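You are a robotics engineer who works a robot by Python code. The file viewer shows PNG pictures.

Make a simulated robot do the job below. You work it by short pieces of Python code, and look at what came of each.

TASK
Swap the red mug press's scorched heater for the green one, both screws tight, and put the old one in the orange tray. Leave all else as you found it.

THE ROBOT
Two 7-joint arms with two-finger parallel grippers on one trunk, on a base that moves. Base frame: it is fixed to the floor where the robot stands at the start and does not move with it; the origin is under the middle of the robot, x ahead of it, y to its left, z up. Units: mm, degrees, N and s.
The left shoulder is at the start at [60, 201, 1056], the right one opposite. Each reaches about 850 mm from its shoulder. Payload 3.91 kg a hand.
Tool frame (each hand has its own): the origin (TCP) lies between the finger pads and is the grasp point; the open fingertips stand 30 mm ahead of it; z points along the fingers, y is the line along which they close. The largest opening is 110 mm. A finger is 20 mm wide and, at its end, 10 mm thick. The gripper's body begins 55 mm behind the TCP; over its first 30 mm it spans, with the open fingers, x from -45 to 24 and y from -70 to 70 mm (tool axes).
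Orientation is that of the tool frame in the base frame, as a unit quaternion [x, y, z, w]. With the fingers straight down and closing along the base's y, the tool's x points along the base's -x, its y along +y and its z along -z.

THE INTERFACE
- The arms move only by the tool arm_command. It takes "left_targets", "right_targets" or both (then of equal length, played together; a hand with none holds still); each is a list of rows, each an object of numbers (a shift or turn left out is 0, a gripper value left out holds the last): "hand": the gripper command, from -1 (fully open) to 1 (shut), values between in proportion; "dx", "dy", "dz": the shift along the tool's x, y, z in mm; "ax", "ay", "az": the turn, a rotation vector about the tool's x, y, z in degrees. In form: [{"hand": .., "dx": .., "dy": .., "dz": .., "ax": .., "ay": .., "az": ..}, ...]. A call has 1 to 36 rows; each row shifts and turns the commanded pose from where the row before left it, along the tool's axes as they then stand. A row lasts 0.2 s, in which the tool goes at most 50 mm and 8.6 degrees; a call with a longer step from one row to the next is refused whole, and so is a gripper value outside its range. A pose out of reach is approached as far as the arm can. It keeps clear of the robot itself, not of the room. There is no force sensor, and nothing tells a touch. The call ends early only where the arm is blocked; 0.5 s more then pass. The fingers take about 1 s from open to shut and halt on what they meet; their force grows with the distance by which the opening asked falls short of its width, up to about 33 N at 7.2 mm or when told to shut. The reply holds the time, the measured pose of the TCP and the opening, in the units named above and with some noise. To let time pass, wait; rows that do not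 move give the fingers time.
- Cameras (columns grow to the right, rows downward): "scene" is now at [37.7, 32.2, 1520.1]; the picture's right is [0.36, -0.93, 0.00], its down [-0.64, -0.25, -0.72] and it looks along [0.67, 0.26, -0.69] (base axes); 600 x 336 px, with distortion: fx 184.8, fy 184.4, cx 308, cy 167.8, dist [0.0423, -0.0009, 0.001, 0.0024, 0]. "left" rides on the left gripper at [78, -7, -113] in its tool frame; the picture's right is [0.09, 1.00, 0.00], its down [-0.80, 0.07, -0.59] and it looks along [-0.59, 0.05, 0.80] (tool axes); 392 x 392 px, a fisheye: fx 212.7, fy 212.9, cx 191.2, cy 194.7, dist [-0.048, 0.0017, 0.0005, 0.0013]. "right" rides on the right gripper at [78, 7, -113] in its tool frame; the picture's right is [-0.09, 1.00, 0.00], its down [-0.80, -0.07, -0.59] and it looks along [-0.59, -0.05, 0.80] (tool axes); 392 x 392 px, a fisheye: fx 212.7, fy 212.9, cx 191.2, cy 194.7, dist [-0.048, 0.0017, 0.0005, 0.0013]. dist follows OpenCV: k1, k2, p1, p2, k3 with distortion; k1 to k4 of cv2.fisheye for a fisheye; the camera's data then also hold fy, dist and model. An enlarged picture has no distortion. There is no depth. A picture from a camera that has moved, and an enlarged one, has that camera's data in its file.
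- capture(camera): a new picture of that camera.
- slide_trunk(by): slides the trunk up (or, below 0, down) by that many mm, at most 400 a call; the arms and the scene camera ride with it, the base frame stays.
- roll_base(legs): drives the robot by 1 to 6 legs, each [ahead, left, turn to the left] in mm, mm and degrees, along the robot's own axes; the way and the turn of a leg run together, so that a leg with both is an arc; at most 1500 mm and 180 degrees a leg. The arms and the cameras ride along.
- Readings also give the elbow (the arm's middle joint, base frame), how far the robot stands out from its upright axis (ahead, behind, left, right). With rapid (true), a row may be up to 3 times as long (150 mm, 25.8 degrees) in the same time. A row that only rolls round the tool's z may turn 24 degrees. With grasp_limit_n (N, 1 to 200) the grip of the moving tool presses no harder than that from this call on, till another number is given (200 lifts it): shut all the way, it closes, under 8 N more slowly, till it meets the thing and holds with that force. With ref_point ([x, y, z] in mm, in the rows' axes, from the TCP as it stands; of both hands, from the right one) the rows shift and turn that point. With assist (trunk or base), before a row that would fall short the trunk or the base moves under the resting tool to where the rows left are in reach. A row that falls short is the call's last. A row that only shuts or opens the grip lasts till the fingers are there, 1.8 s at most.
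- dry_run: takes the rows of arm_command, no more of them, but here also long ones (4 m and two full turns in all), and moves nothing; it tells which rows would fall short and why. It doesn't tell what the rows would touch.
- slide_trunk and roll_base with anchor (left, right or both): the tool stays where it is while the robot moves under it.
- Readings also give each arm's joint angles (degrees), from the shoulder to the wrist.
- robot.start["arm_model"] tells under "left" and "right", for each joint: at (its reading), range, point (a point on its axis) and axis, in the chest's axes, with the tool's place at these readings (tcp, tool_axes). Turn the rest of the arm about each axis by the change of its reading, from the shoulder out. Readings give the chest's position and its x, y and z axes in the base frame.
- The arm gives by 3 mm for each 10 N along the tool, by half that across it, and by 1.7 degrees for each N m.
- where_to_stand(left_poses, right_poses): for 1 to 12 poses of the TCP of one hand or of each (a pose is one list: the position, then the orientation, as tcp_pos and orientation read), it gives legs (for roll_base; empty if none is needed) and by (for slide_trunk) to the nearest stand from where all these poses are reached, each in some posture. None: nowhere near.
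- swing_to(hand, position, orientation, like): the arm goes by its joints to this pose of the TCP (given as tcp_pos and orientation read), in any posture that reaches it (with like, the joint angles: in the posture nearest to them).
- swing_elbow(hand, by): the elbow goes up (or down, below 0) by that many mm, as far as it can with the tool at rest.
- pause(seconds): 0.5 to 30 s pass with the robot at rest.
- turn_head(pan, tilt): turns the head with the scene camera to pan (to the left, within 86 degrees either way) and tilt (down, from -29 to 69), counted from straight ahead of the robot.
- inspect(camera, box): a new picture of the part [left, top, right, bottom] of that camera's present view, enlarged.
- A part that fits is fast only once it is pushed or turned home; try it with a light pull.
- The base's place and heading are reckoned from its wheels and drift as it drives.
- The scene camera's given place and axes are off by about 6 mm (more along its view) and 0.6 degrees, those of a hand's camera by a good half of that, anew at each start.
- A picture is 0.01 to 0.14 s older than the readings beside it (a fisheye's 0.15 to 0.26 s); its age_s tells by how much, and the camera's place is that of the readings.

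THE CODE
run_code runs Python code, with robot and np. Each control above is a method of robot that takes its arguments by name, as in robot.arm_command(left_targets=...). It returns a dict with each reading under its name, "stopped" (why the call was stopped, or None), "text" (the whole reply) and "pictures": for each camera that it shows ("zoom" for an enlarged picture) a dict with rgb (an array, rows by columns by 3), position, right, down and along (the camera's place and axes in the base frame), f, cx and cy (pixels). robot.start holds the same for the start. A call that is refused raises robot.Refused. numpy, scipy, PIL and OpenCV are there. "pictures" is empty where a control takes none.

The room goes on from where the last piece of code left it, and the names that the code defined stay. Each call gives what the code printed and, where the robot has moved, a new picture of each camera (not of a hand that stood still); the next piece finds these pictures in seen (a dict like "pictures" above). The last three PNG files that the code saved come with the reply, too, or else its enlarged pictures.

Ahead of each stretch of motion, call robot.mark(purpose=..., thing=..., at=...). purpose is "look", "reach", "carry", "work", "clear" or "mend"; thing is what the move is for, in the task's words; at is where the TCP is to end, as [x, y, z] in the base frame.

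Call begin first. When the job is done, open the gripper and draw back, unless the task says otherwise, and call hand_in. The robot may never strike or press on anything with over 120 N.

Request:
begin()

```text
The code runs in /workdir/runs/start0.
time: 0.0
left_tcp_pos: [346.8, 415.8, 1074.1]
left_orientation: [0.0, 1.0, 0.0, 0.0]
left_grip_width: 110.0
left_joint angles: [20.0, 2.8, -3.0, 98.1, -19.4, 72.3, -18.1]
left_elbow: [77.2, 323.4, 1369.5]
right_tcp_pos: [441.1, 40.3, 1076.0]
right_orientation: [0.0, 1.0, 0.0, 0.0]
right_grip_width: 110.0
right_joint angles: [-51.9, 41.3, -23.6, 76.7, -1.4, 75.8, 32.8]
right_elbow: [196.0, -124.8, 1355.7]
trunk travel left (down, up): [-500.0, 90.0]
robot x, y, heading: [-6.2, -1.4, 0.1]
stands out: [492.0, 289.0, 486.0, 298.0]
chest position: [-9.5, 0.4, 1058.2]
chest axes: [[1.0, -0.0001, 0.0082], [0.0001, 1.0, -0.0007], [-0.0082, 0.0007, 1.0]]
head pan, tilt: [21.2, 44.3]
at 0 s; pictures: scene, right, left
```

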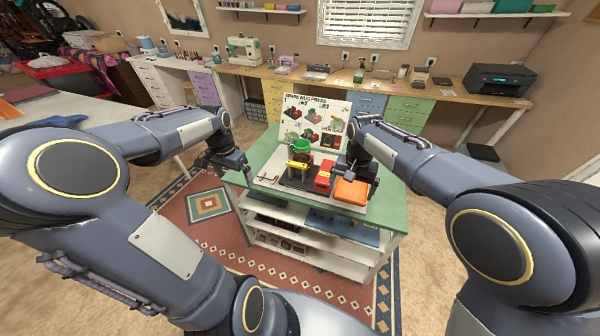

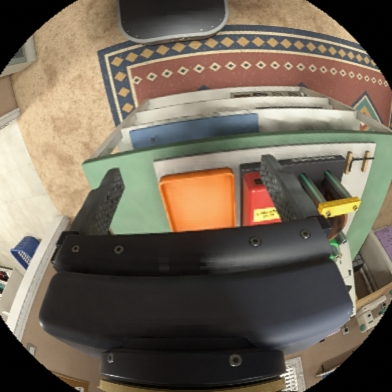

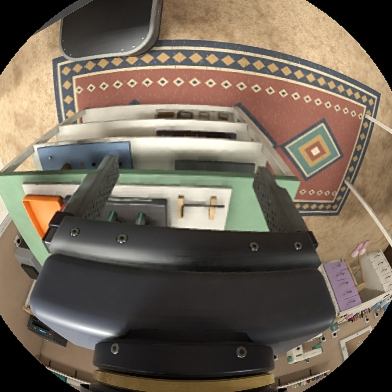

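```python
from PIL import Image
import json
print(robot.start.keys())
print(robot.start['arm_model'])
def save(p,name,scale=1):
    im=Image.fromarray(np.asarray(p['rgb']).astype(np.uint8))
    if scale!=1: im=im.resize((int(im.width*scale),int(im.height*scale)),Image.LANCZOS)
    im.save(name)
def info(p): return {k:(v if k!='rgb' else v.shape) for k,v in p.items()}
r=robot.inspect(camera='scene',box=[270,85,360,160]); card=r['pictures']['zoom']; print(info(card)); save(card,'card.png')
r=robot.inspect(camera='scene',box=[245,125,385,220]); z0=r['pictures']['zoom']; print(info(z0)); save(z0,'z0.png')
r=robot.inspect(camera='scene',box=[275,130,345,200]); z1=r['pictures']['zoom']; print(info(z1)); save(z1,'z1.png')
```

```text
dict_keys(['stopped', 'text', 'time', 'left_tcp_pos', 'left_orientation', 'left_grip_width', 'left_joint angles', 'left_elbow', 'right_tcp_pos', 'right_orientation', 'right_grip_width', 'right_joint angles', 'right_elbow', 'trunk travel left (down, up)', 'robot x, y, heading', 'stands out', 'chest position', 'chest axes', 'head pan, tilt', 'pictures', 'arm_model'])
{'left': {'at': [20.04, 2.84, -3.01, 98.13, -19.39, 72.29, -18.12], 'range': [[-129.0, 129.0], [-84.0, 118.0], [-147.0, 147.0], [2.0, 152.0], [-164.0, 164.0], [-115.0, 115.0], [-172.0, 172.0]], 'point': [[67.4, 145.6, -152.8], [68.6, 200.7, -1.6], [74.1, 237.0, 92.9], [86.9, 321.6, 313.5], [176.8, 351.2, 281.8], [367.9, 414.1, 214.3], [366.8, 414.2, 144.4]], 'axis': [[0.0077, 0.3423, 0.9396], [-0.3452, 0.8827, -0.3187], [-0.0541, -0.3578, -0.9323], [-0.394, 0.8655, -0.3093], [-0.9007, -0.2964, 0.3178], [-0.3108, 0.9505, 0.0058], [0.0154, -0.0011, 0.9999]], 'slides': [False, False, False, False, False, False, False], 'tcp': [364.8, 414.3, 9.4], 'tool_axes': [[-0.9999, 0.0002, 0.0154], [0.0002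, 1.0, 0.0011], [-0.0154, 0.0011, -0.9999]]}, 'right': {'at': [-51.92, 41.28, -23.58, 76.7, -1.37, 75.81, 32.78], 'range': [[-129.0, 129.0], [-84.0, 118.0], [-147.0, 147.0], [2.0, 152.0], [-164.0, 164.0], [-115.0, 115.0], [-172.0, 172.0]], 'point': [[67.4, -146.8, -153.0], [68.6, -202.1, -1.9], [110.6, -178.8, 87.4], [208.6, -124.5, 295.8], [289.6, -72.1, 270.2], [461.7, 39.3, 215.6], [460.7, 39.3, 145.6]], 'axis': [[-0.0077, 0.3435, -0.9391], [-0.7854, 0.5792, 0.2183], [0.4141, 0.2295, 0.8808], [-0.5358, 0.8437, 0.032], [0.8114, 0.525, -0.2571], [-0.5412, 0.8408, 0.009], [-0.0153, 0.0009, -0.9999]], 'slides': [False, False, False, False, False, False, False], 'tcp': [458.6, 39.4, 10.7], 'tool_axes': [[-0.9999, 0.0002, 0.0153], [0.0002, 1.0, 0.0009], [-0.0153, 0.0009, -0.9999]]}}
{'position': array([  37.7,   32.2, 1520.1]), 'right': array([ 0.3622, -0.9321,  0.0036]), 'down': array([-0.6449, -0.2533, -0.7211]), 'along': array([ 0.673 ,  0.2588, -0.6929]), 'f': 823.2, 'cx': 269.3, 'cy': 366.7, 'age_s': 0.03, 'rgb': (332, 600, 3)}
{'position': array([  37.7,   32.2, 1520.1]), 'right': array([ 0.3622, -0.9321,  0.0036]), 'down': array([-0.6449, -0.2533, -0.7211]), 'along': array([ 0.673 ,  0.2588, -0.6929]), 'f': 646.8, 'cx': 276.5, 'cy': 149.7, 'age_s': 0.03, 'rgb': (332, 600, 3)}
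{'position': array([  37.7,   32.2, 1520.1]), 'right': array([ 0.3622, -0.9321,  0.0036]), 'down': array([-0.6449, -0.2533, -0.7211]), 'along': array([ 0.673 ,  0.2588, -0.6929]), 'f': 876.2, 'cx': 290.7, 'cy': 179.2, 'age_s': 0.03, 'rgb': (332, 600, 3)}
at 0 s; pictures: card.png, z0.png, z1.png
```

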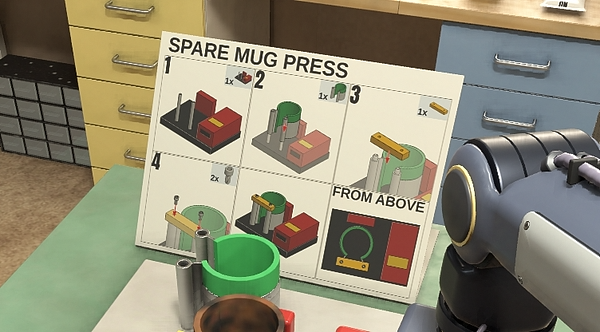

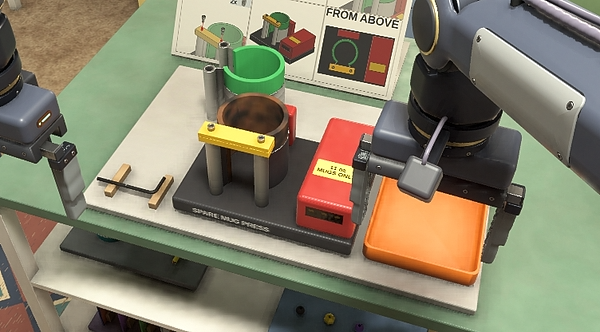

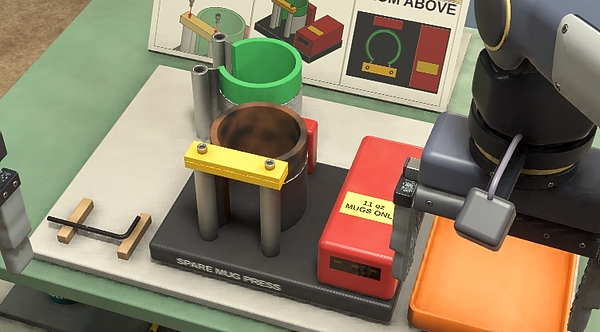

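```python
def zoom(cam,box,name=None,scale=2):
    r=robot.inspect(camera=cam,box=box); p=r['pictures']['zoom']
    if name: save(p,name,scale)
    return p
c1=zoom('scene',[280,92,350,128],'c1.png')
c2=zoom('scene',[278,115,348,152],'c2.png')
z2=zoom('scene',[280,150,330,192],'z2.png')
print(info(c1),info(z2))
```

```text
{'position': array([  37.7,   32.2, 1520.1]), 'right': array([ 0.3622, -0.9321,  0.0036]), 'down': array([-0.6449, -0.2533, -0.7211]), 'along': array([ 0.673 ,  0.2588, -0.6929]), 'f': 1589.4, 'cx': 240.7, 'cy': 661.4, 'age_s': 0.03, 'rgb': (332, 600, 3)} {'position': array([  37.7,   32.2, 1520.1]), 'right': array([ 0.3622, -0.9321,  0.0036]), 'down': array([-0.6449, -0.2533, -0.7211]), 'along': array([ 0.673 ,  0.2588, -0.6929]), 'f': 1460.4, 'cx': 323.7, 'cy': 140.6, 'age_s': 0.03, 'rgb': (332, 600, 3)}
at 0 s; pictures: c1.png, c2.png, z2.png
```

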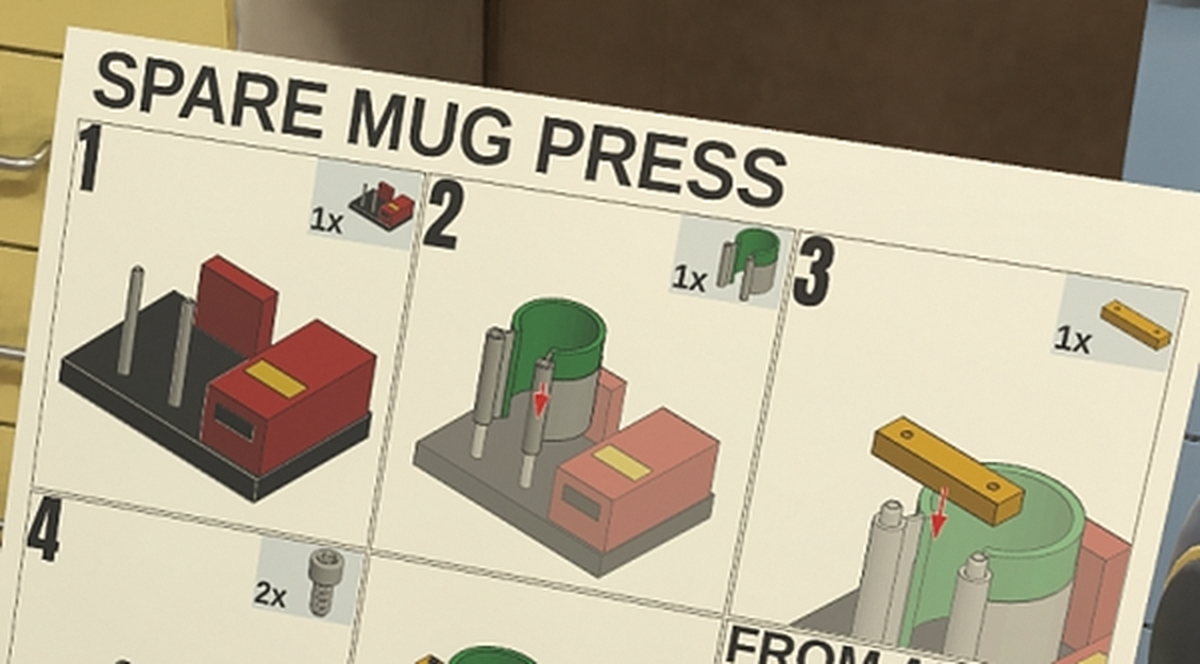

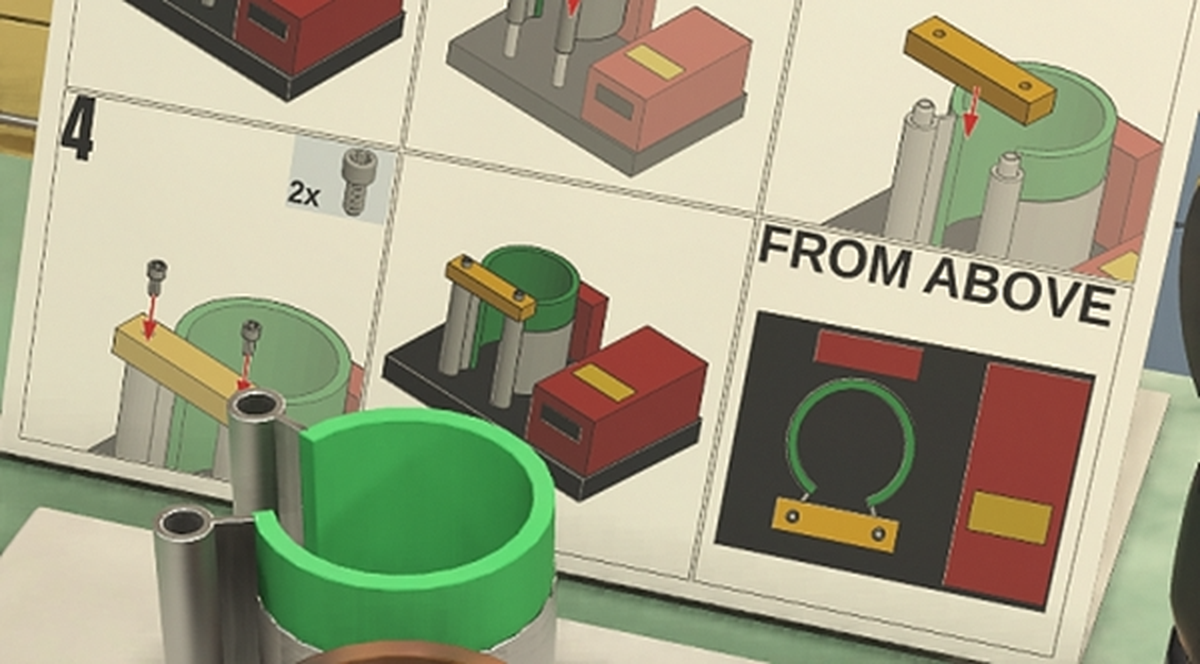

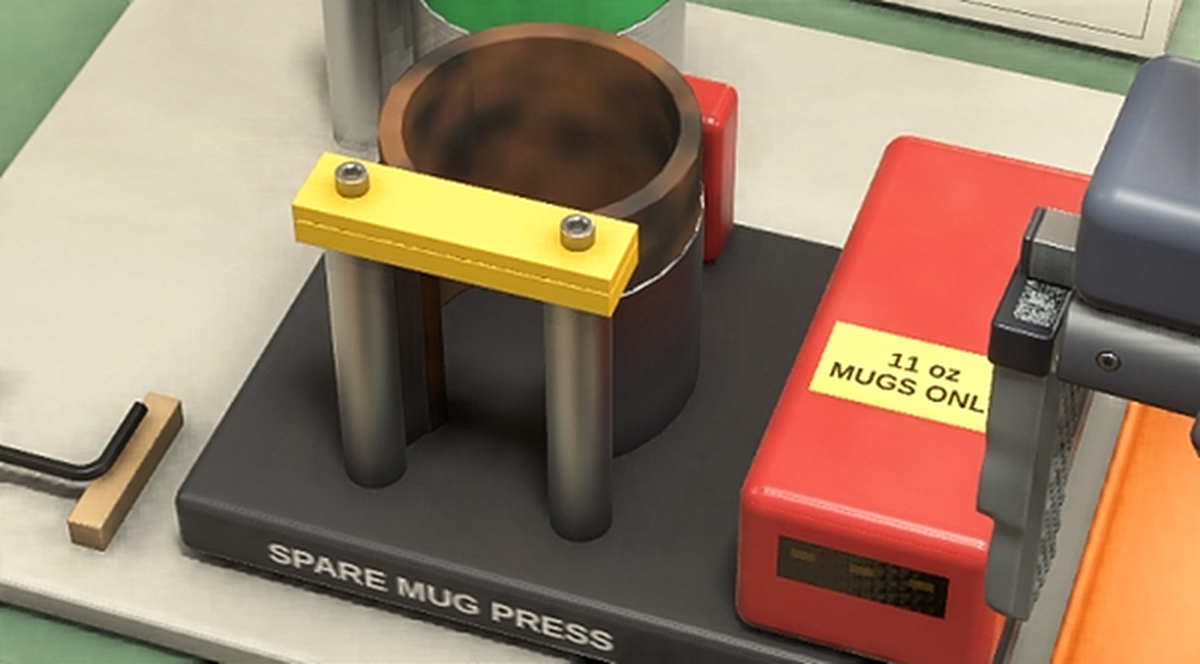

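```python
for k,p in robot.start['pictures'].items(): print(k,info(p))
zr=zoom('right',[280,140,390,260],'zr.png'); print(info(zr))
zl=zoom('left',[150,180,250,240],'zl.png'); print(info(zl))
zk=zoom('scene',[250,160,295,195],'zk.png'); print(info(zk))
```

```text
scene {'position': array([  37.7,   32.2, 1520.1]), 'right': array([ 0.3622, -0.9321,  0.0036]), 'down': array([-0.6449, -0.2533, -0.7211]), 'along': array([ 0.673 ,  0.2588, -0.6929]), 'f': 184.8, 'cx': 308.0, 'cy': 167.8, 'fy': 184.4, 'dist': array([ 0.0423, -0.0009,  0.001 ,  0.0024,  0.    ]), 'model': 'radial', 'age_s': 0.03, 'rgb': (336, 600, 3)}
right {'position': array([ 363. ,   47.5, 1189.1]), 'right': array([8.780e-02, 9.961e-01, 5.000e-04]), 'down': array([ 0.8009, -0.0708,  0.5946]), 'along': array([ 0.5923, -0.0518, -0.804 ]), 'f': 212.7, 'cx': 191.2, 'cy': 194.7, 'fy': 212.9, 'dist': array([-0.048 ,  0.0017,  0.0005,  0.0013]), 'model': 'fisheye', 'age_s': 0.183, 'rgb': (392, 392, 3)}
left {'position': array([ 268.7,  409.5, 1185.9]), 'right': array([-8.720e-02,  9.961e-01, -5.000e-04]), 'down': array([0.8006, 0.0704, 0.595 ]), 'along': array([ 0.5928,  0.0515, -0.8037]), 'f': 212.7, 'cx': 191.2, 'cy': 194.7, 'fy': 212.9, 'dist': array([-0.048 ,  0.0017,  0.0005,  0.0013]), 'model': 'fisheye', 'age_s': 0.164, 'rgb': (392, 392, 3)}
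{'position': array([ 363. ,   47.5, 1189.1]), 'right': array([8.780e-02, 9.961e-01, 5.000e-04]), 'down': array([ 0.8009, -0.0708,  0.5946]), 'along': array([ 0.5923, -0.0518, -0.804 ]), 'f': 343.3, 'cx': -154.0, 'cy': 179.6, 'age_s': 0.183, 'rgb': (392, 392, 3)}
{'position': array([ 268.7,  409.5, 1185.9]), 'right': array([-8.720e-02,  9.961e-01, -5.000e-04]), 'down': array([0.8006, 0.0704, 0.595 ]), 'along': array([ 0.5928,  0.0515, -0.8037]), 'f': 798.7, 'cx': 159.9, 'cy': 135.1, 'age_s': 0.164, 'rgb': (392, 392, 3)}
{'position': array([  37.7,   32.2, 1520.1]), 'right': array([ 0.3622, -0.9321,  0.0036]), 'down': array([-0.6449, -0.2533, -0.7211]), 'along': array([ 0.673 ,  0.2588, -0.6929]), 'f': 1750.5, 'cx': 635.6, 'cy': 74.1, 'age_s': 0.03, 'rgb': (332, 600, 3)}
at 0 s; pictures: zr.png, zl.png, zk.png
```

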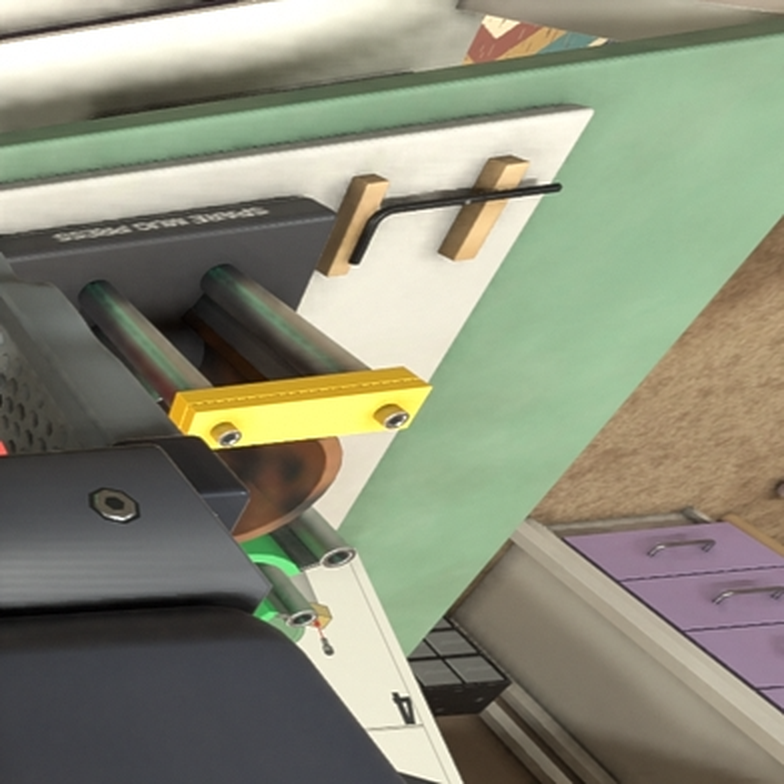

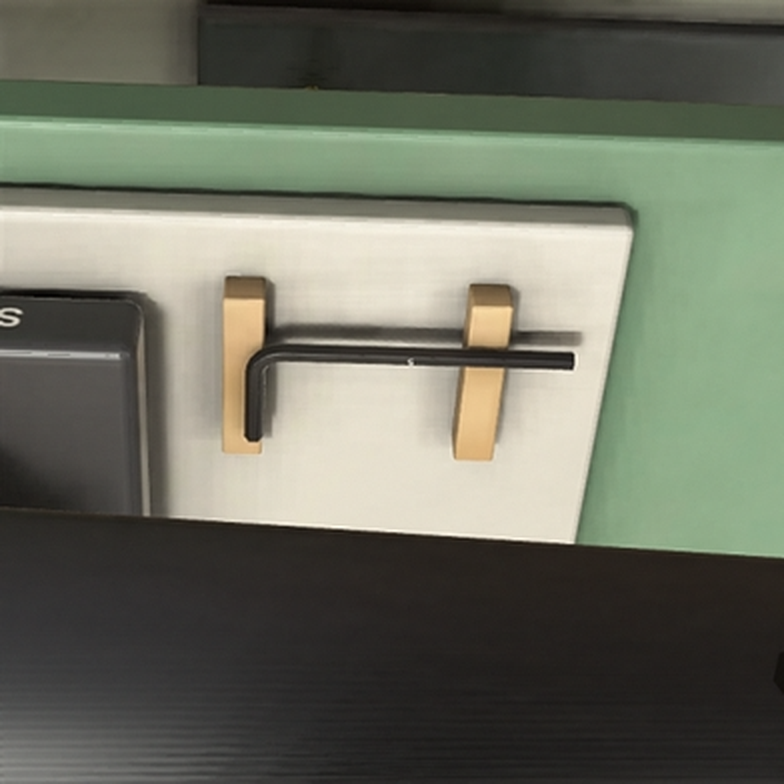

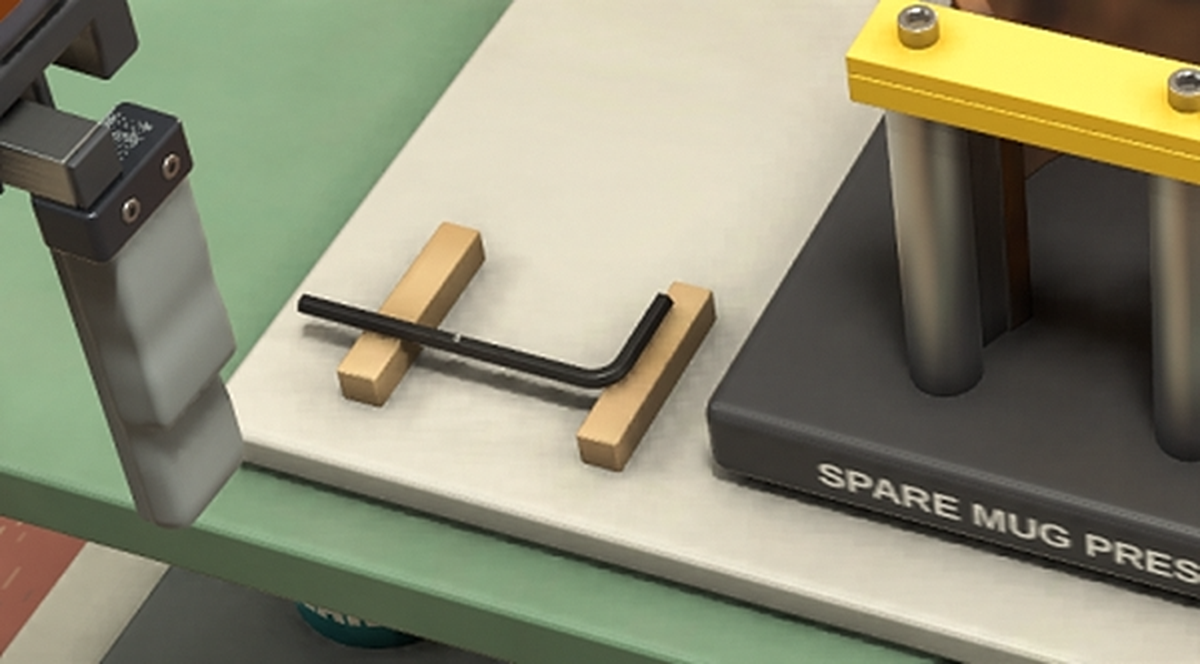

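```python
import cv2
from scipy.spatial.transform import Rotation as Rot
np.set_printoptions(precision=2,suppress=True)
def ray(p,u,v,s=2):
    u=(u+0.5)/s-0.5; v=(v+0.5)/s-0.5
    x=(u-p['cx'])/p['f']; y=(v-p['cy'])/p.get('fy',p['f'])
    if 'model' in p:
        K=np.eye(3)
        if p['model']=='fisheye':
            x,y=cv2.fisheye.undistortPoints(np.array([[[x,y]]],float),K,np.array(p['dist'],float))[0,0]
        else:
            x,y=cv2.undistortPoints(np.array([[[x,y]]],float),K,np.array(p['dist'],float))[0,0]
    d=np.array(p['along'])+x*np.array(p['right'])+y*np.array(p['down'])
    return np.array(p['position'],float),d/np.linalg.norm(d)
def tri(*rays):
    A=np.zeros((3,3));b=np.zeros(3)
    for o,d in rays:
        M=np.eye(3)-np.outer(d,d);A+=M;b+=M@o
    X=np.linalg.solve(A,b)
    return X,[round(float(np.linalg.norm(np.cross(X-o,d))),2) for o,d in rays]
def onz(r,z):
    o,d=r; return o+d*(z-o[2])/d[2]
def proj(p,X,s=2):
    d=np.array(X,float)-p['position']
    c=np.array([d@p['right'],d@p['down'],d@p['along']])
    x,y=c[0]/c[2],c[1]/c[2]
    if p.get('model')=='fisheye':
        r=np.hypot(x,y);th=np.arctan2(np.hypot(c[0],c[1]),c[2]);k=p['dist']
        td=th*(1+k[0]*th**2+k[1]*th**4+k[2]*th**6+k[3]*th**8)
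        n=np.hypot(c[0],c[1]); x,y=c[0]/n*td,c[1]/n*td
    elif p.get('model')=='radial':
        k1,k2,p1,p2,k3=p['dist'];r2=x*x+y*y;g=1+k1*r2+k2*r2**2+k3*r2**3
        x,y=x*g+2*p1*x*y+p2*(r2+2*x*x),y*g+p1*(r2+2*y*y)+2*p2*x*y
    u=x*p['f']+p['cx'];v=y*p.get('fy',p['f'])+p['cy']
    return np.array([(u+0.5)*s-0.5,(v+0.5)*s-0.5])
print('key long end',tri(ray(zk,302,303),ray(zl,574,360),ray(zr,561,187)))
print('key short end',tri(ray(zk,664,300),ray(zl,253,438),ray(zr,357,262)))
print('blockL far corner',tri(ray(zk,442,223),ray(zl,492,460),ray(zr,472,259)))
print('blockR near corner',tri(ray(zk,616,447),ray(zl,224,298),ray(zr,358,181)))
print('board corner',tri(ray(zl,634,224),ray(zr,592,110)))
print('screwL',tri(ray(z2,351,172),ray(zr,396,419)))
print('screwR',tri(ray(z2,577,226),ray(zr,230,437)))
print('tube near',tri(ray(c2,184,522),ray(zr,338,557)))
print('tube far',tri(ray(c2,256,404),ray(zr,301,619)))
```

```text
key long end (array([551.82, 507.75, 833.98]), [2.24, 1.63, 2.24])
key short end (array([589.05, 418.02, 834.57]), [1.74, 1.61, 1.67])
blockL far corner (array([596.97, 491.69, 828.79]), [2.67, 1.9, 2.22])
blockR near corner (array([544.13, 407.28, 824.6 ]), [3.81, 2.7, 4.0])
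board corner (array([517.72, 520.17, 813.29]), [1.34, 1.34])
screwL (array([587.29, 334.5 , 965.15]), [0.39, 0.39])
screwR (array([590.88, 266.16, 965.16]), [0.33, 0.33])
tube near (array([754.64, 420.94, 916.1 ]), [0.68, 0.68])
tube far (array([822.22, 426.86, 916.16]), [0.42, 0.42])
at 0 s; pictures: none, as the robot has not moved
```

```python
print('key long end',tri(ray(zl,574,360),ray(zr,561,187)))
print('key short end',tri(ray(zl,253,438),ray(zr,357,262)))
print('blockL far corner',tri(ray(zl,492,460),ray(zr,472,259)))
zr2=zoom('right',[130,130,290,250],'zr2.png')
zl2=zoom('left',[15,165,185,240],'zl2.png')
S0=robot.start['pictures']
print('base front',onz(ray(S0['right'],175,40,1),250),onz(ray(S0['right'],175,40,1),150))
print('table edge',onz(ray(zl,400,128),803),onz(ray(S0['right'],85,163,1),803))
zt=zoom('scene',[320,165,385,215],'zt.png')
```

```text
key long end (array([551.96, 506.6 , 833.53]), [1.57, 1.57])
key short end (array([589.62, 417.23, 834.23]), [1.35, 1.35])
blockL far corner (array([597.43, 490.36, 828.35]), [1.52, 1.52])
base front [253.    -9.98 250.  ] [241.28 -16.1  150.  ]
table edge [499.69 451.91 803.  ] [ 538.12 -207.54  803.  ]
at 0 s; pictures: zr2.png, zl2.png, zt.png
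```

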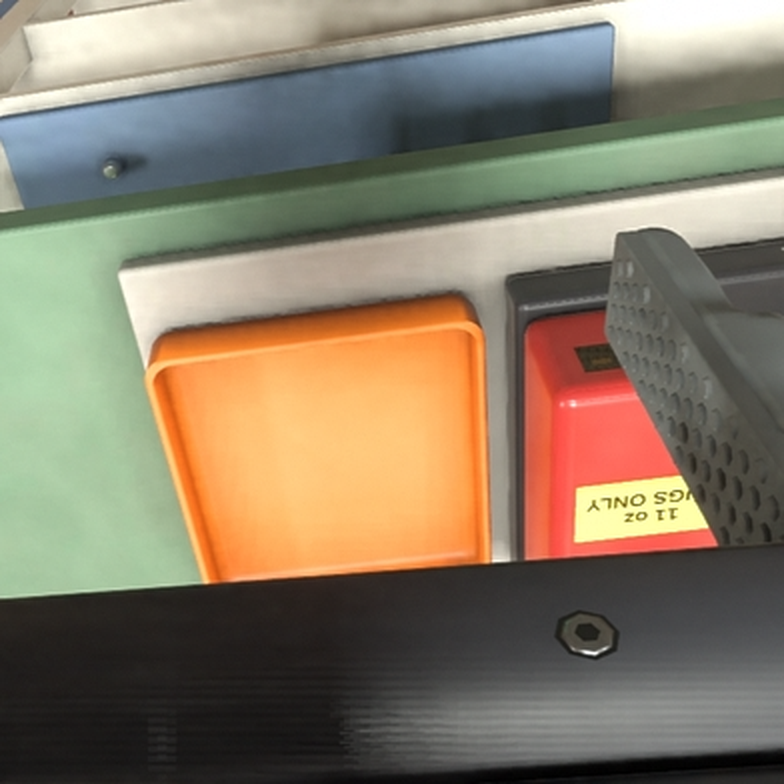

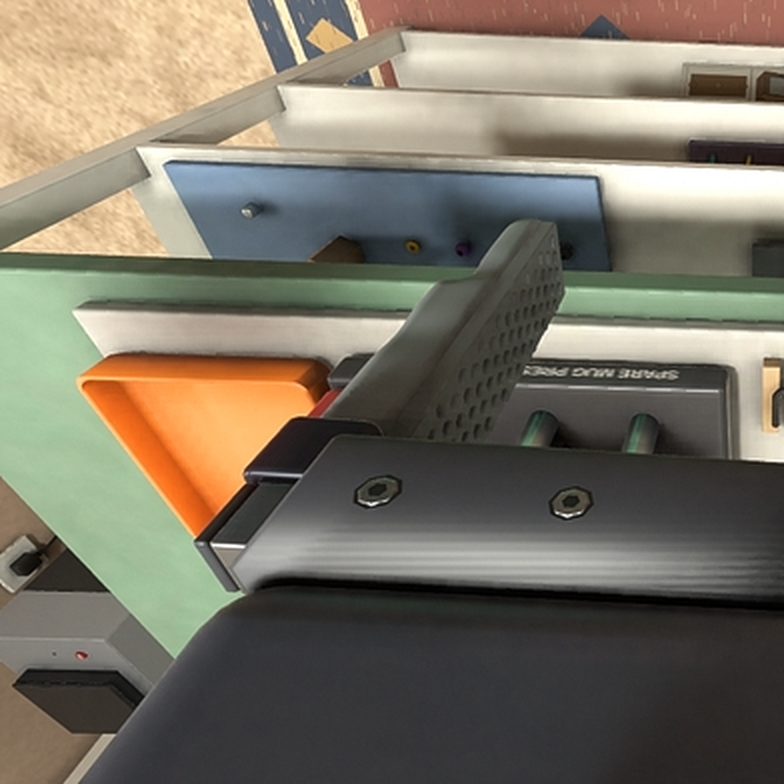

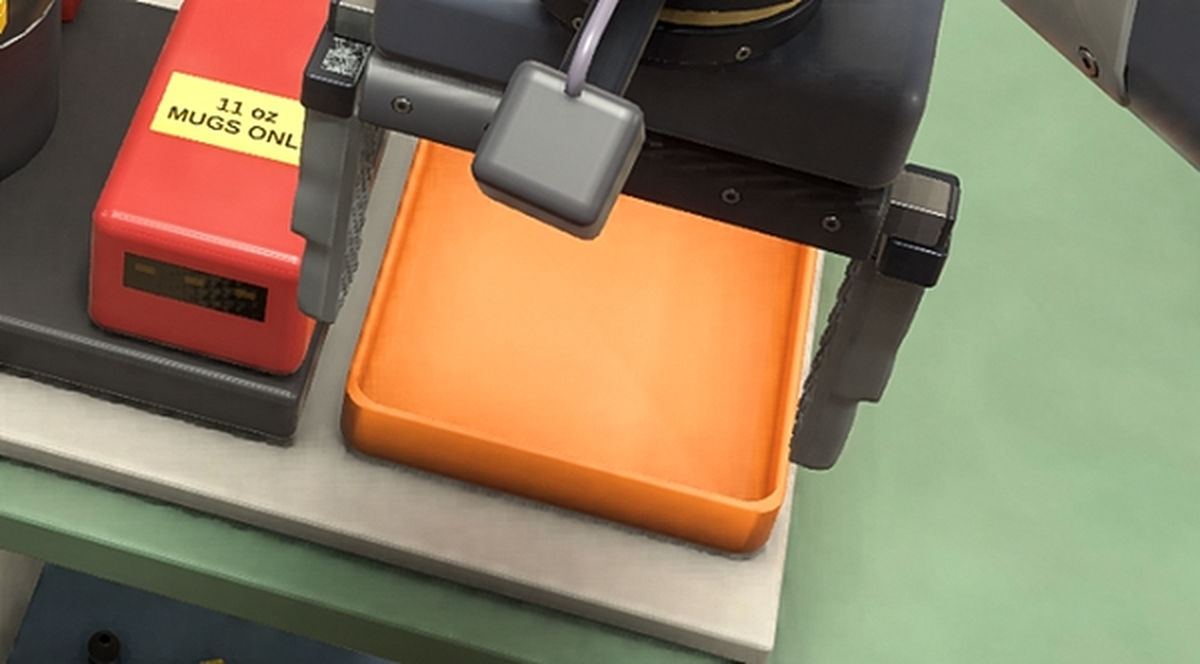

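```python
print('board corner R',tri(ray(zr2,119,272),ray(zl2,73,311),ray(zt,772,648)))
print('tray corner R',tri(ray(zr2,149,369),ray(zl2,80,379),ray(zt,776,503)))
print('tray corner L',tri(ray(zr2,481,326),ray(zl2,303,381),ray(zt,352,397)))
print('tray floor far',onz(ray(zr2,400,565),818))
print('press corner L top',onz(ray(zl,134,355),835),onz(ray(zk,712,405),835))
AM=robot.start['arm_model']
def fk(h,q):
    m=AM[h];R=np.eye(3);t=np.zeros(3);pts=[]
    for i in range(7):
        a=np.array(m['axis'][i]);a=a/np.linalg.norm(a);p=np.array(m['point'][i])
        pts.append(R@p+t)
        Ri=Rot.from_rotvec(a*np.radians(q[i]-m['at'][i])).as_matrix()
        t=R@(p-Ri@p)+t;R=R@Ri
    return R@np.array(m['tcp'])+t,R@np.array(m['tool_axes']).T,pts
from scipy.optimize import least_squares
def ik(h,P,Rm,q0,chest,w=0.02):
    lo,hi=np.array(AM[h]['range']).T
    def f(q):
        p,R,_=fk(h,q)
        return np.r_[p+chest-P,Rot.from_matrix(R@Rm.T).as_rotvec()*300,w*(q-q0)]
    s=least_squares(f,np.clip(q0,lo+1,hi-1),bounds=(lo,hi))
    return s.x,np.linalg.norm(s.fun[:6])
def down(yaw):
    # fingers down; yaw = heading of the tool's -x (0: camera on the robot's side)
    return Rot.from_euler('z',yaw,degrees=True).as_matrix()@np.diag([-1.,1,-1])
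for bx,by in [(130,280),(150,280),(130,230)]:
    ch=np.array([bx-5,by,1058.])
    print(bx,by)
    for h in ['left','right']:
        for n,P in [('sL',[587,334,1000]),('sR',[590,266,1000]),('key',[552,465,855]),('green',[790,370,920]),('tray',[650,50,920])]:
            q,e=ik(h,np.array(P),down(0),np.array(AM[h]['at']),ch)
            print(h,n,np.round(q),round(e,1))
```

```text
board corner R (array([548.21, -43.85, 814.35]), [3.57, 0.66, 3.93])
tray corner R (array([581.66, -32.9 , 844.18]), [3.16, 0.95, 2.45])
tray corner L (array([571.39, 110.83, 845.05]), [3.51, 2.08, 1.7])
tray floor far [744.22  76.29 818.  ]
press corner L top [561.88 381.8  835.  ] [559.04 389.56 835.  ]
130 280
left sL [-24.  34.   3.  94. -22.  63.  38.] 0.0
left sR [-32.  41.   2.  86. -20.  65.  43.] 0.0
left key [-11.  37. -10. 113. -26.  33.  25.] 0.0
left green [-13.  68.  -2.  40. -18.  76.  17.] 0.0
left tray [-43.  84.  -0.  28. -15.  82.  47.] 0.0
right sL [-51.  47. -23.  82.  -1.  65.  33.] 0.0
right sR [-47.  40. -25.  89.  -3.  62.  28.] 0.0
right key [-56.  71. -18.  72.   5.  53.  44.] 0.0
right green [-27.  92. -20.   2.   2.  93.  26.] 14.7
right tray [-17.  41. -26.  89.  -4.  52.  -0.] 0.0
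150 280
left sL [-24.  31.   4.  98. -23.  62.  40.] 0.0
left sR [-32.  38.   2.  90. -20.  64.  45.] 0.0
left key [-12.  36. -12. 117. -27.  31.  26.] 0.0
left green [-14.  63.  -2.  49. -19.  72.  19.] 0.0
left tray [-45.  80.  -0.  37. -14.  78.  49.] 0.0
right sL [-53.  45. -23.  86.  -1.  63.  35.] 0.0
right sR [-49.  38. -25.  93.  -3.  60.  29.] 0.0
right key [-58.  70. -18.  76.   5.  51.  46.] 0.0
right green [-28.  91. -20.   4.   2.  94.  27.] 0.3
right tray [-19.  38. -27.  94.  -5.  49.   0.] 0.0
130 230
left sL [-18.  29.   3.  97. -23.  63.  33.] 0.0
left sR [-26.  36.   2.  91. -21.  64.  39.] 0.0
left key [ -3.  35.  -9. 113. -27.  34.  18.] 0.0
left green [ -9.  64.  -2.  44. -19.  75.  13.] 0.0
left tray [-40.  74.  -1.  46. -15.  73.  46.] 0.0
right sL [-53.  53. -22.  74.   1.  68.  37.] 0.0
right sR [-50.  45. -23.  83.  -1.  64.  32.] 0.0
right key [-58.  78. -18.  59.   5.  60.  48.] 0.0
right green [-31.  93. -19.   2.   1.  91.  30.] 34.0
right tray [-23.  43. -26.  89.  -4.  52.   6.] 0.0
at 0 s; pictures: none, as the robot has not moved
```

```python
from scipy.spatial.transform import Slerp
ST={'r':robot.start}
def pose(h,r=None):
    r=r or ST['r']
    return np.array(r[h+'_tcp_pos'],float),Rot.from_quat(r[h+'_orientation']).as_matrix()
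def yaw_of(R): return np.degrees(np.arctan2(-R[1,0],-R[0,0]))
def show(r=None,hs=('left','right')):
    r=r or ST['r']
    print('t',r['time'],'stopped',r['stopped'],'chest',r['chest position'])
    for h in hs:
        p,R=pose(h,r)
        print(h,p,'z',np.round(R[:,2],4).tolist(),'yaw %.2f'%yaw_of(R),'w',r[h+'_grip_width'],'q',r[h+'_joint angles'])
def upd(r):
    ST['r']=r; return r
robot.mark(purpose='reach',thing='mug press',at=[581,290,1076])
r=upd(robot.roll_base(legs=[[140,250,0]]))
print(r['text']); show()
```

```text
time: 2.3
left_tcp_pos: [487.5, 660.8, 1072.6]
left_orientation: [0.001, 1.0, -0.001, 0.0]
left_grip_width: 110.0
left_joint angles: [20.1, 2.9, -3.0, 98.1, -19.3, 72.2, -18.2]
left_elbow: [216.2, 566.7, 1371.1]
right_tcp_pos: [581.4, 284.7, 1076.4]
right_orientation: [0.001, 1.0, -0.001, 0.0]
right_grip_width: 110.0
right_joint angles: [-51.9, 41.3, -23.6, 76.7, -1.4, 75.7, 32.8]
right_elbow: [338.5, 119.5, 1355.4]
trunk travel left (down, up): [-500.0, 90.0]
robot x, y, heading: [140.3, 243.0, -0.2]
stands out: [492.0, 289.0, 487.0, 297.0]
chest position: [131.5, 244.5, 1057.3]
chest axes: [[1.0, -0.0009, 0.0083], [0.0009, 1.0, -0.0013], [-0.0083, 0.0013, 1.0]]
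head pan, tilt: [21.2, 44.3]
t 2.3 stopped None chest [131.5, 244.5, 1057.3]
left [ 487.5  660.8 1072.6] z [-0.0, -0.002, -1.0] yaw -0.11 w 110.0 q [20.1, 2.9, -3.0, 98.1, -19.3, 72.2, -18.2]
right [ 581.4  284.7 1076.4] z [-0.0, -0.002, -1.0] yaw -0.11 w 110.0 q [-51.9, 41.3, -23.6, 76.7, -1.4, 75.7, 32.8]
at 2 s; pictures: scene, right, left
```

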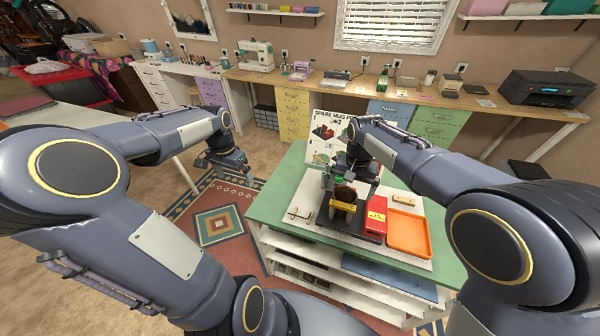

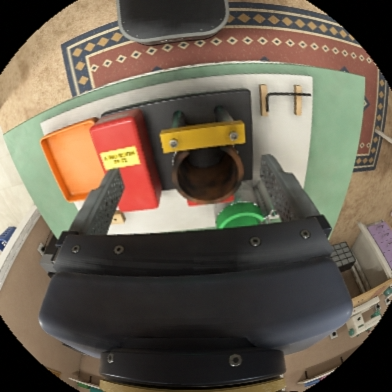

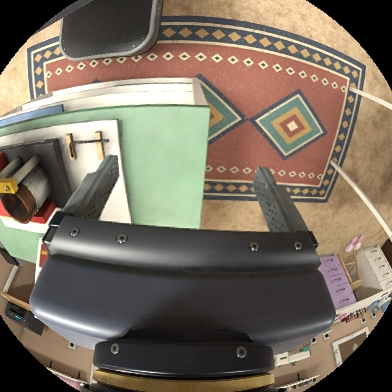

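```python
A1=seen
a_r=zoom('right',[155,110,255,210],'a_r.png')
a_b=zoom('scene',[380,180,435,215],'a_b.png')
a_s=zoom('scene',[315,165,375,225],'a_s.png')
```

```text
at 2 s; pictures: a_r.png, a_b.png, a_s.png
```

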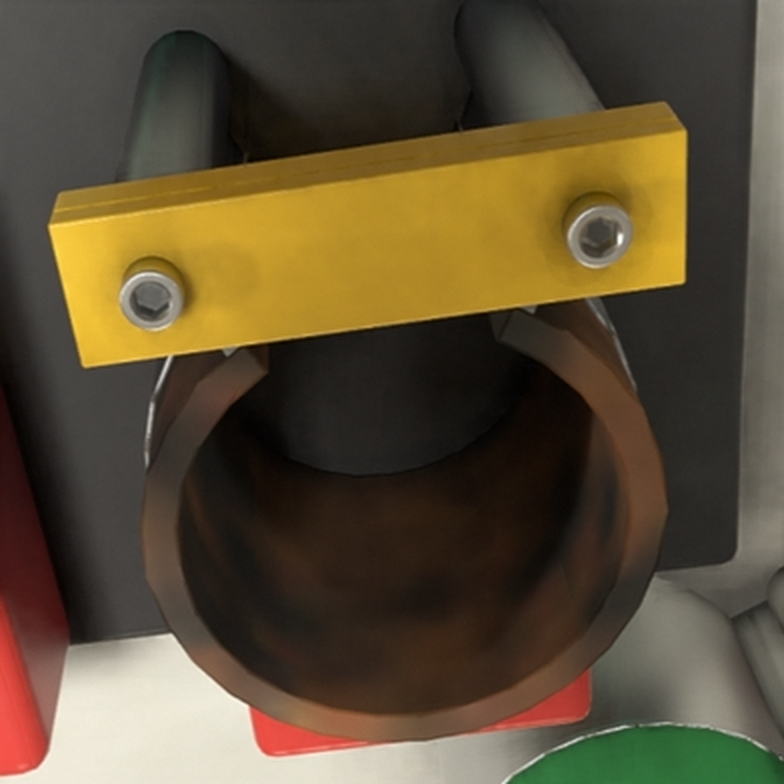

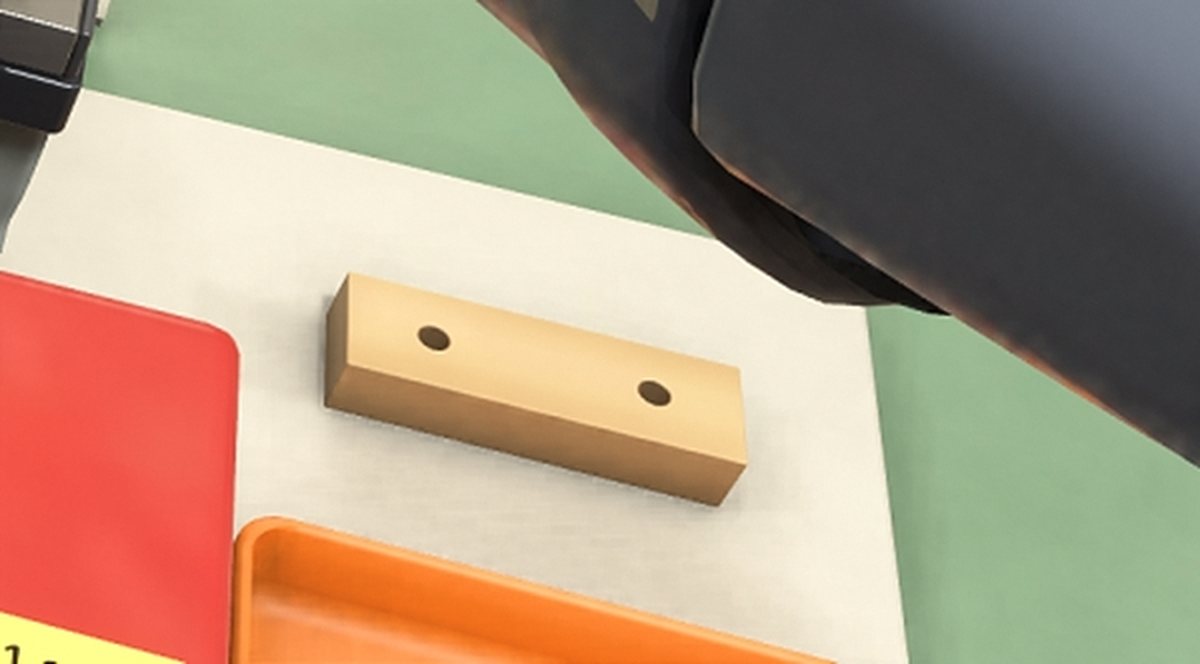

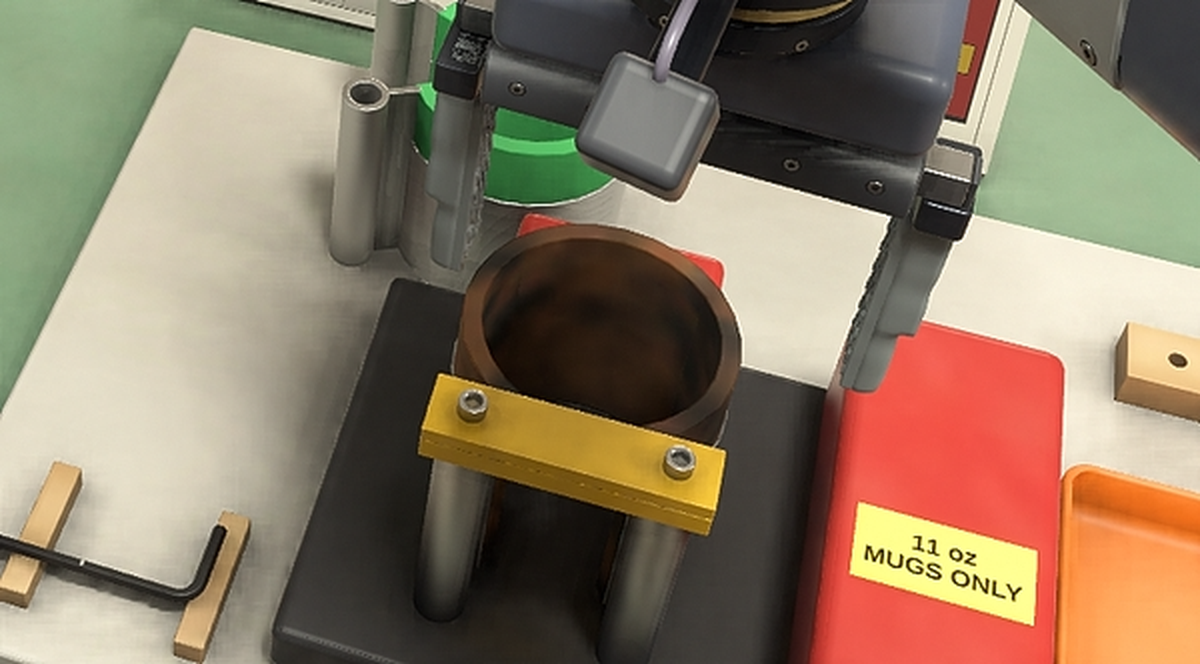

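```python
a_rk=zoom('right',[252,70,322,135],'a_rk.png')
a_lk=zoom('left',[55,115,120,180],'a_lk.png')
a_ls=zoom('left',[0,150,66,230],'a_ls.png')
```

```text
at 2 s; pictures: a_rk.png, a_lk.png, a_ls.png
```

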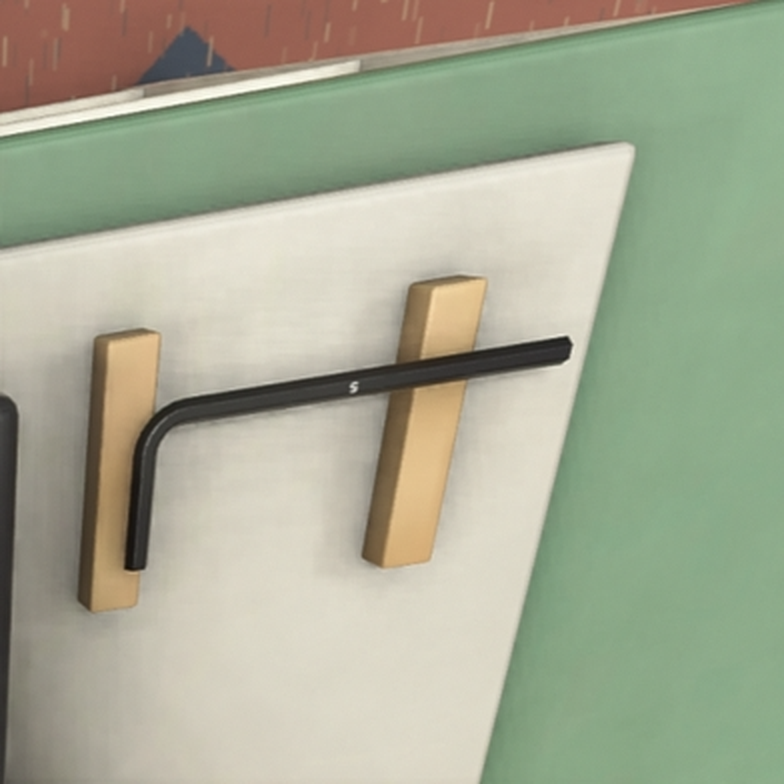

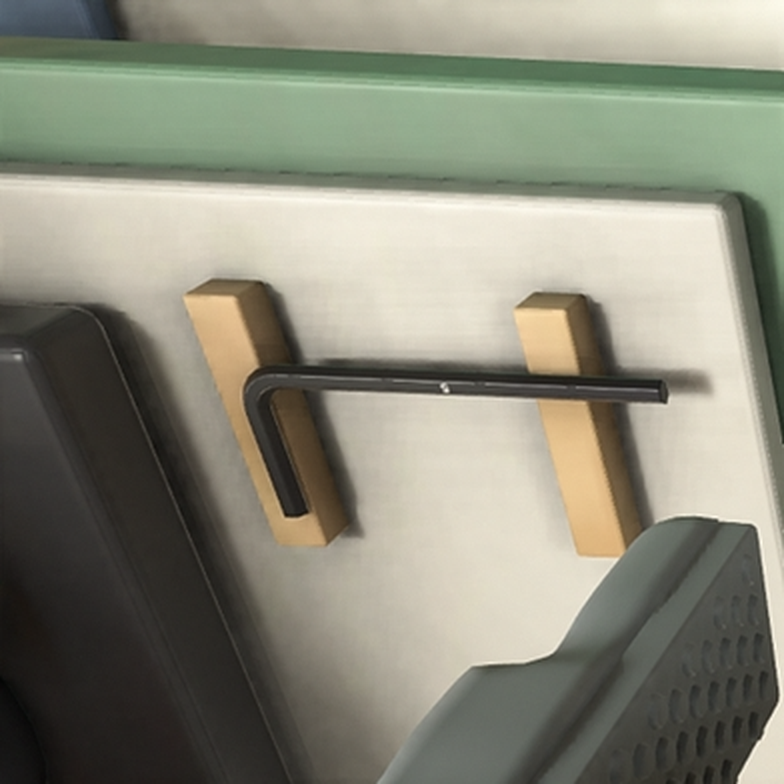

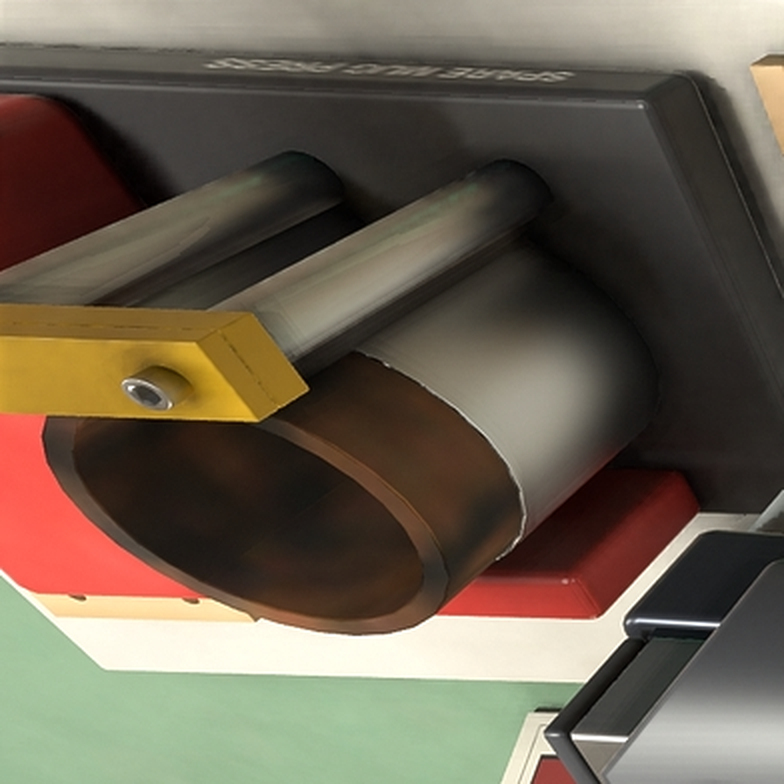

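```python
def T(n,*r):
    X,e=tri(*r); print(n,X,e); return X
kL=T('key long end',ray(a_rk,569,349),ray(a_lk,665,392))
kS=T('key short end',ray(a_rk,135,569),ray(a_lk,295,514))
k5=T('5',ray(a_rk,354,387),ray(a_lk,446,387))
T('blockL near L',ray(a_rk,486,281),ray(a_lk,564,308))
T('blockL near R',ray(a_rk,431,286),ray(a_lk,514,308))
T('blockL far L',ray(a_rk,430,562),ray(a_lk,624,555))
T('blockL far R',ray(a_rk,384,567),ray(a_lk,579,555))
T('blockR near L',ray(a_rk,160,333),ray(a_lk,236,295))
T('blockR near R',ray(a_rk,108,340),ray(a_lk,184,294))
T('blockR far R',ray(a_rk,92,611),ray(a_lk,280,545))
T('board',ray(a_rk,633,147),ray(a_lk,721,206))
sL=T('screwL',ray(a_r,600,236),ray(a_ls,148,393))
T('screwL',ray(a_r,600,236),ray(a_ls,148,393),ray(a_s,472,401))
T('bar far L',ray(a_r,685,282),ray(a_ls,258,421))
T('bar near L',ray(a_r,686,128),ray(a_ls,198,346))
T('bar near L bottom',ray(a_r,667,102),ray(a_ls,251,313))
print('screwR',onz(ray(a_r,151,300),sL[2]))
for z in (832,838): print('holes',onz(ray(a_b,433,338),z),onz(ray(a_b,654,393),z))
```

```text
key long end [558.12 508.68 830.93] [0.13, 0.13]
key short end [595.89 418.42 831.49] [0.56, 0.56]
5 [560.81 461.52 832.76] [0.29, 0.29]
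blockL near L [543.16 488.3  826.8 ] [0.47, 0.47]
blockL near R [543.72 477.03 826.13] [0.15, 0.15]
blockL far L [601.51 491.33 828.36] [0.47, 0.47]
blockL far R [602.08 480.59 828.3 ] [0.1, 0.1]
blockR near L [546.61 418.06 826.92] [0.69, 0.69]
blockR near R [547.21 406.73 826.71] [0.46, 0.46]
blockR far R [605.96 410.37 828.3 ] [0.44, 0.44]
board [522.4  520.53 812.83] [0.2, 0.2]
screwL [587.85 331.31 969.03] [1.38, 1.38]
screwL [586.59 332.79 968.86] [2.84, 0.97, 2.84]
bar far L [598.62 345.63 963.79] [1.17, 1.17]
bar near L [575.84 344.45 963.32] [0.53, 0.53]
bar near L bottom [575.63 344.38 949.23] [1.13, 1.13]
screwR [593.4  264.13 969.03]
holes [811.96  80.39 832.  ] [814.05  30.38 832.  ]
holes [806.43  82.11 838.  ] [808.5   32.53 838.  ]
at 2 s; pictures: none, as the robot has not moved
```

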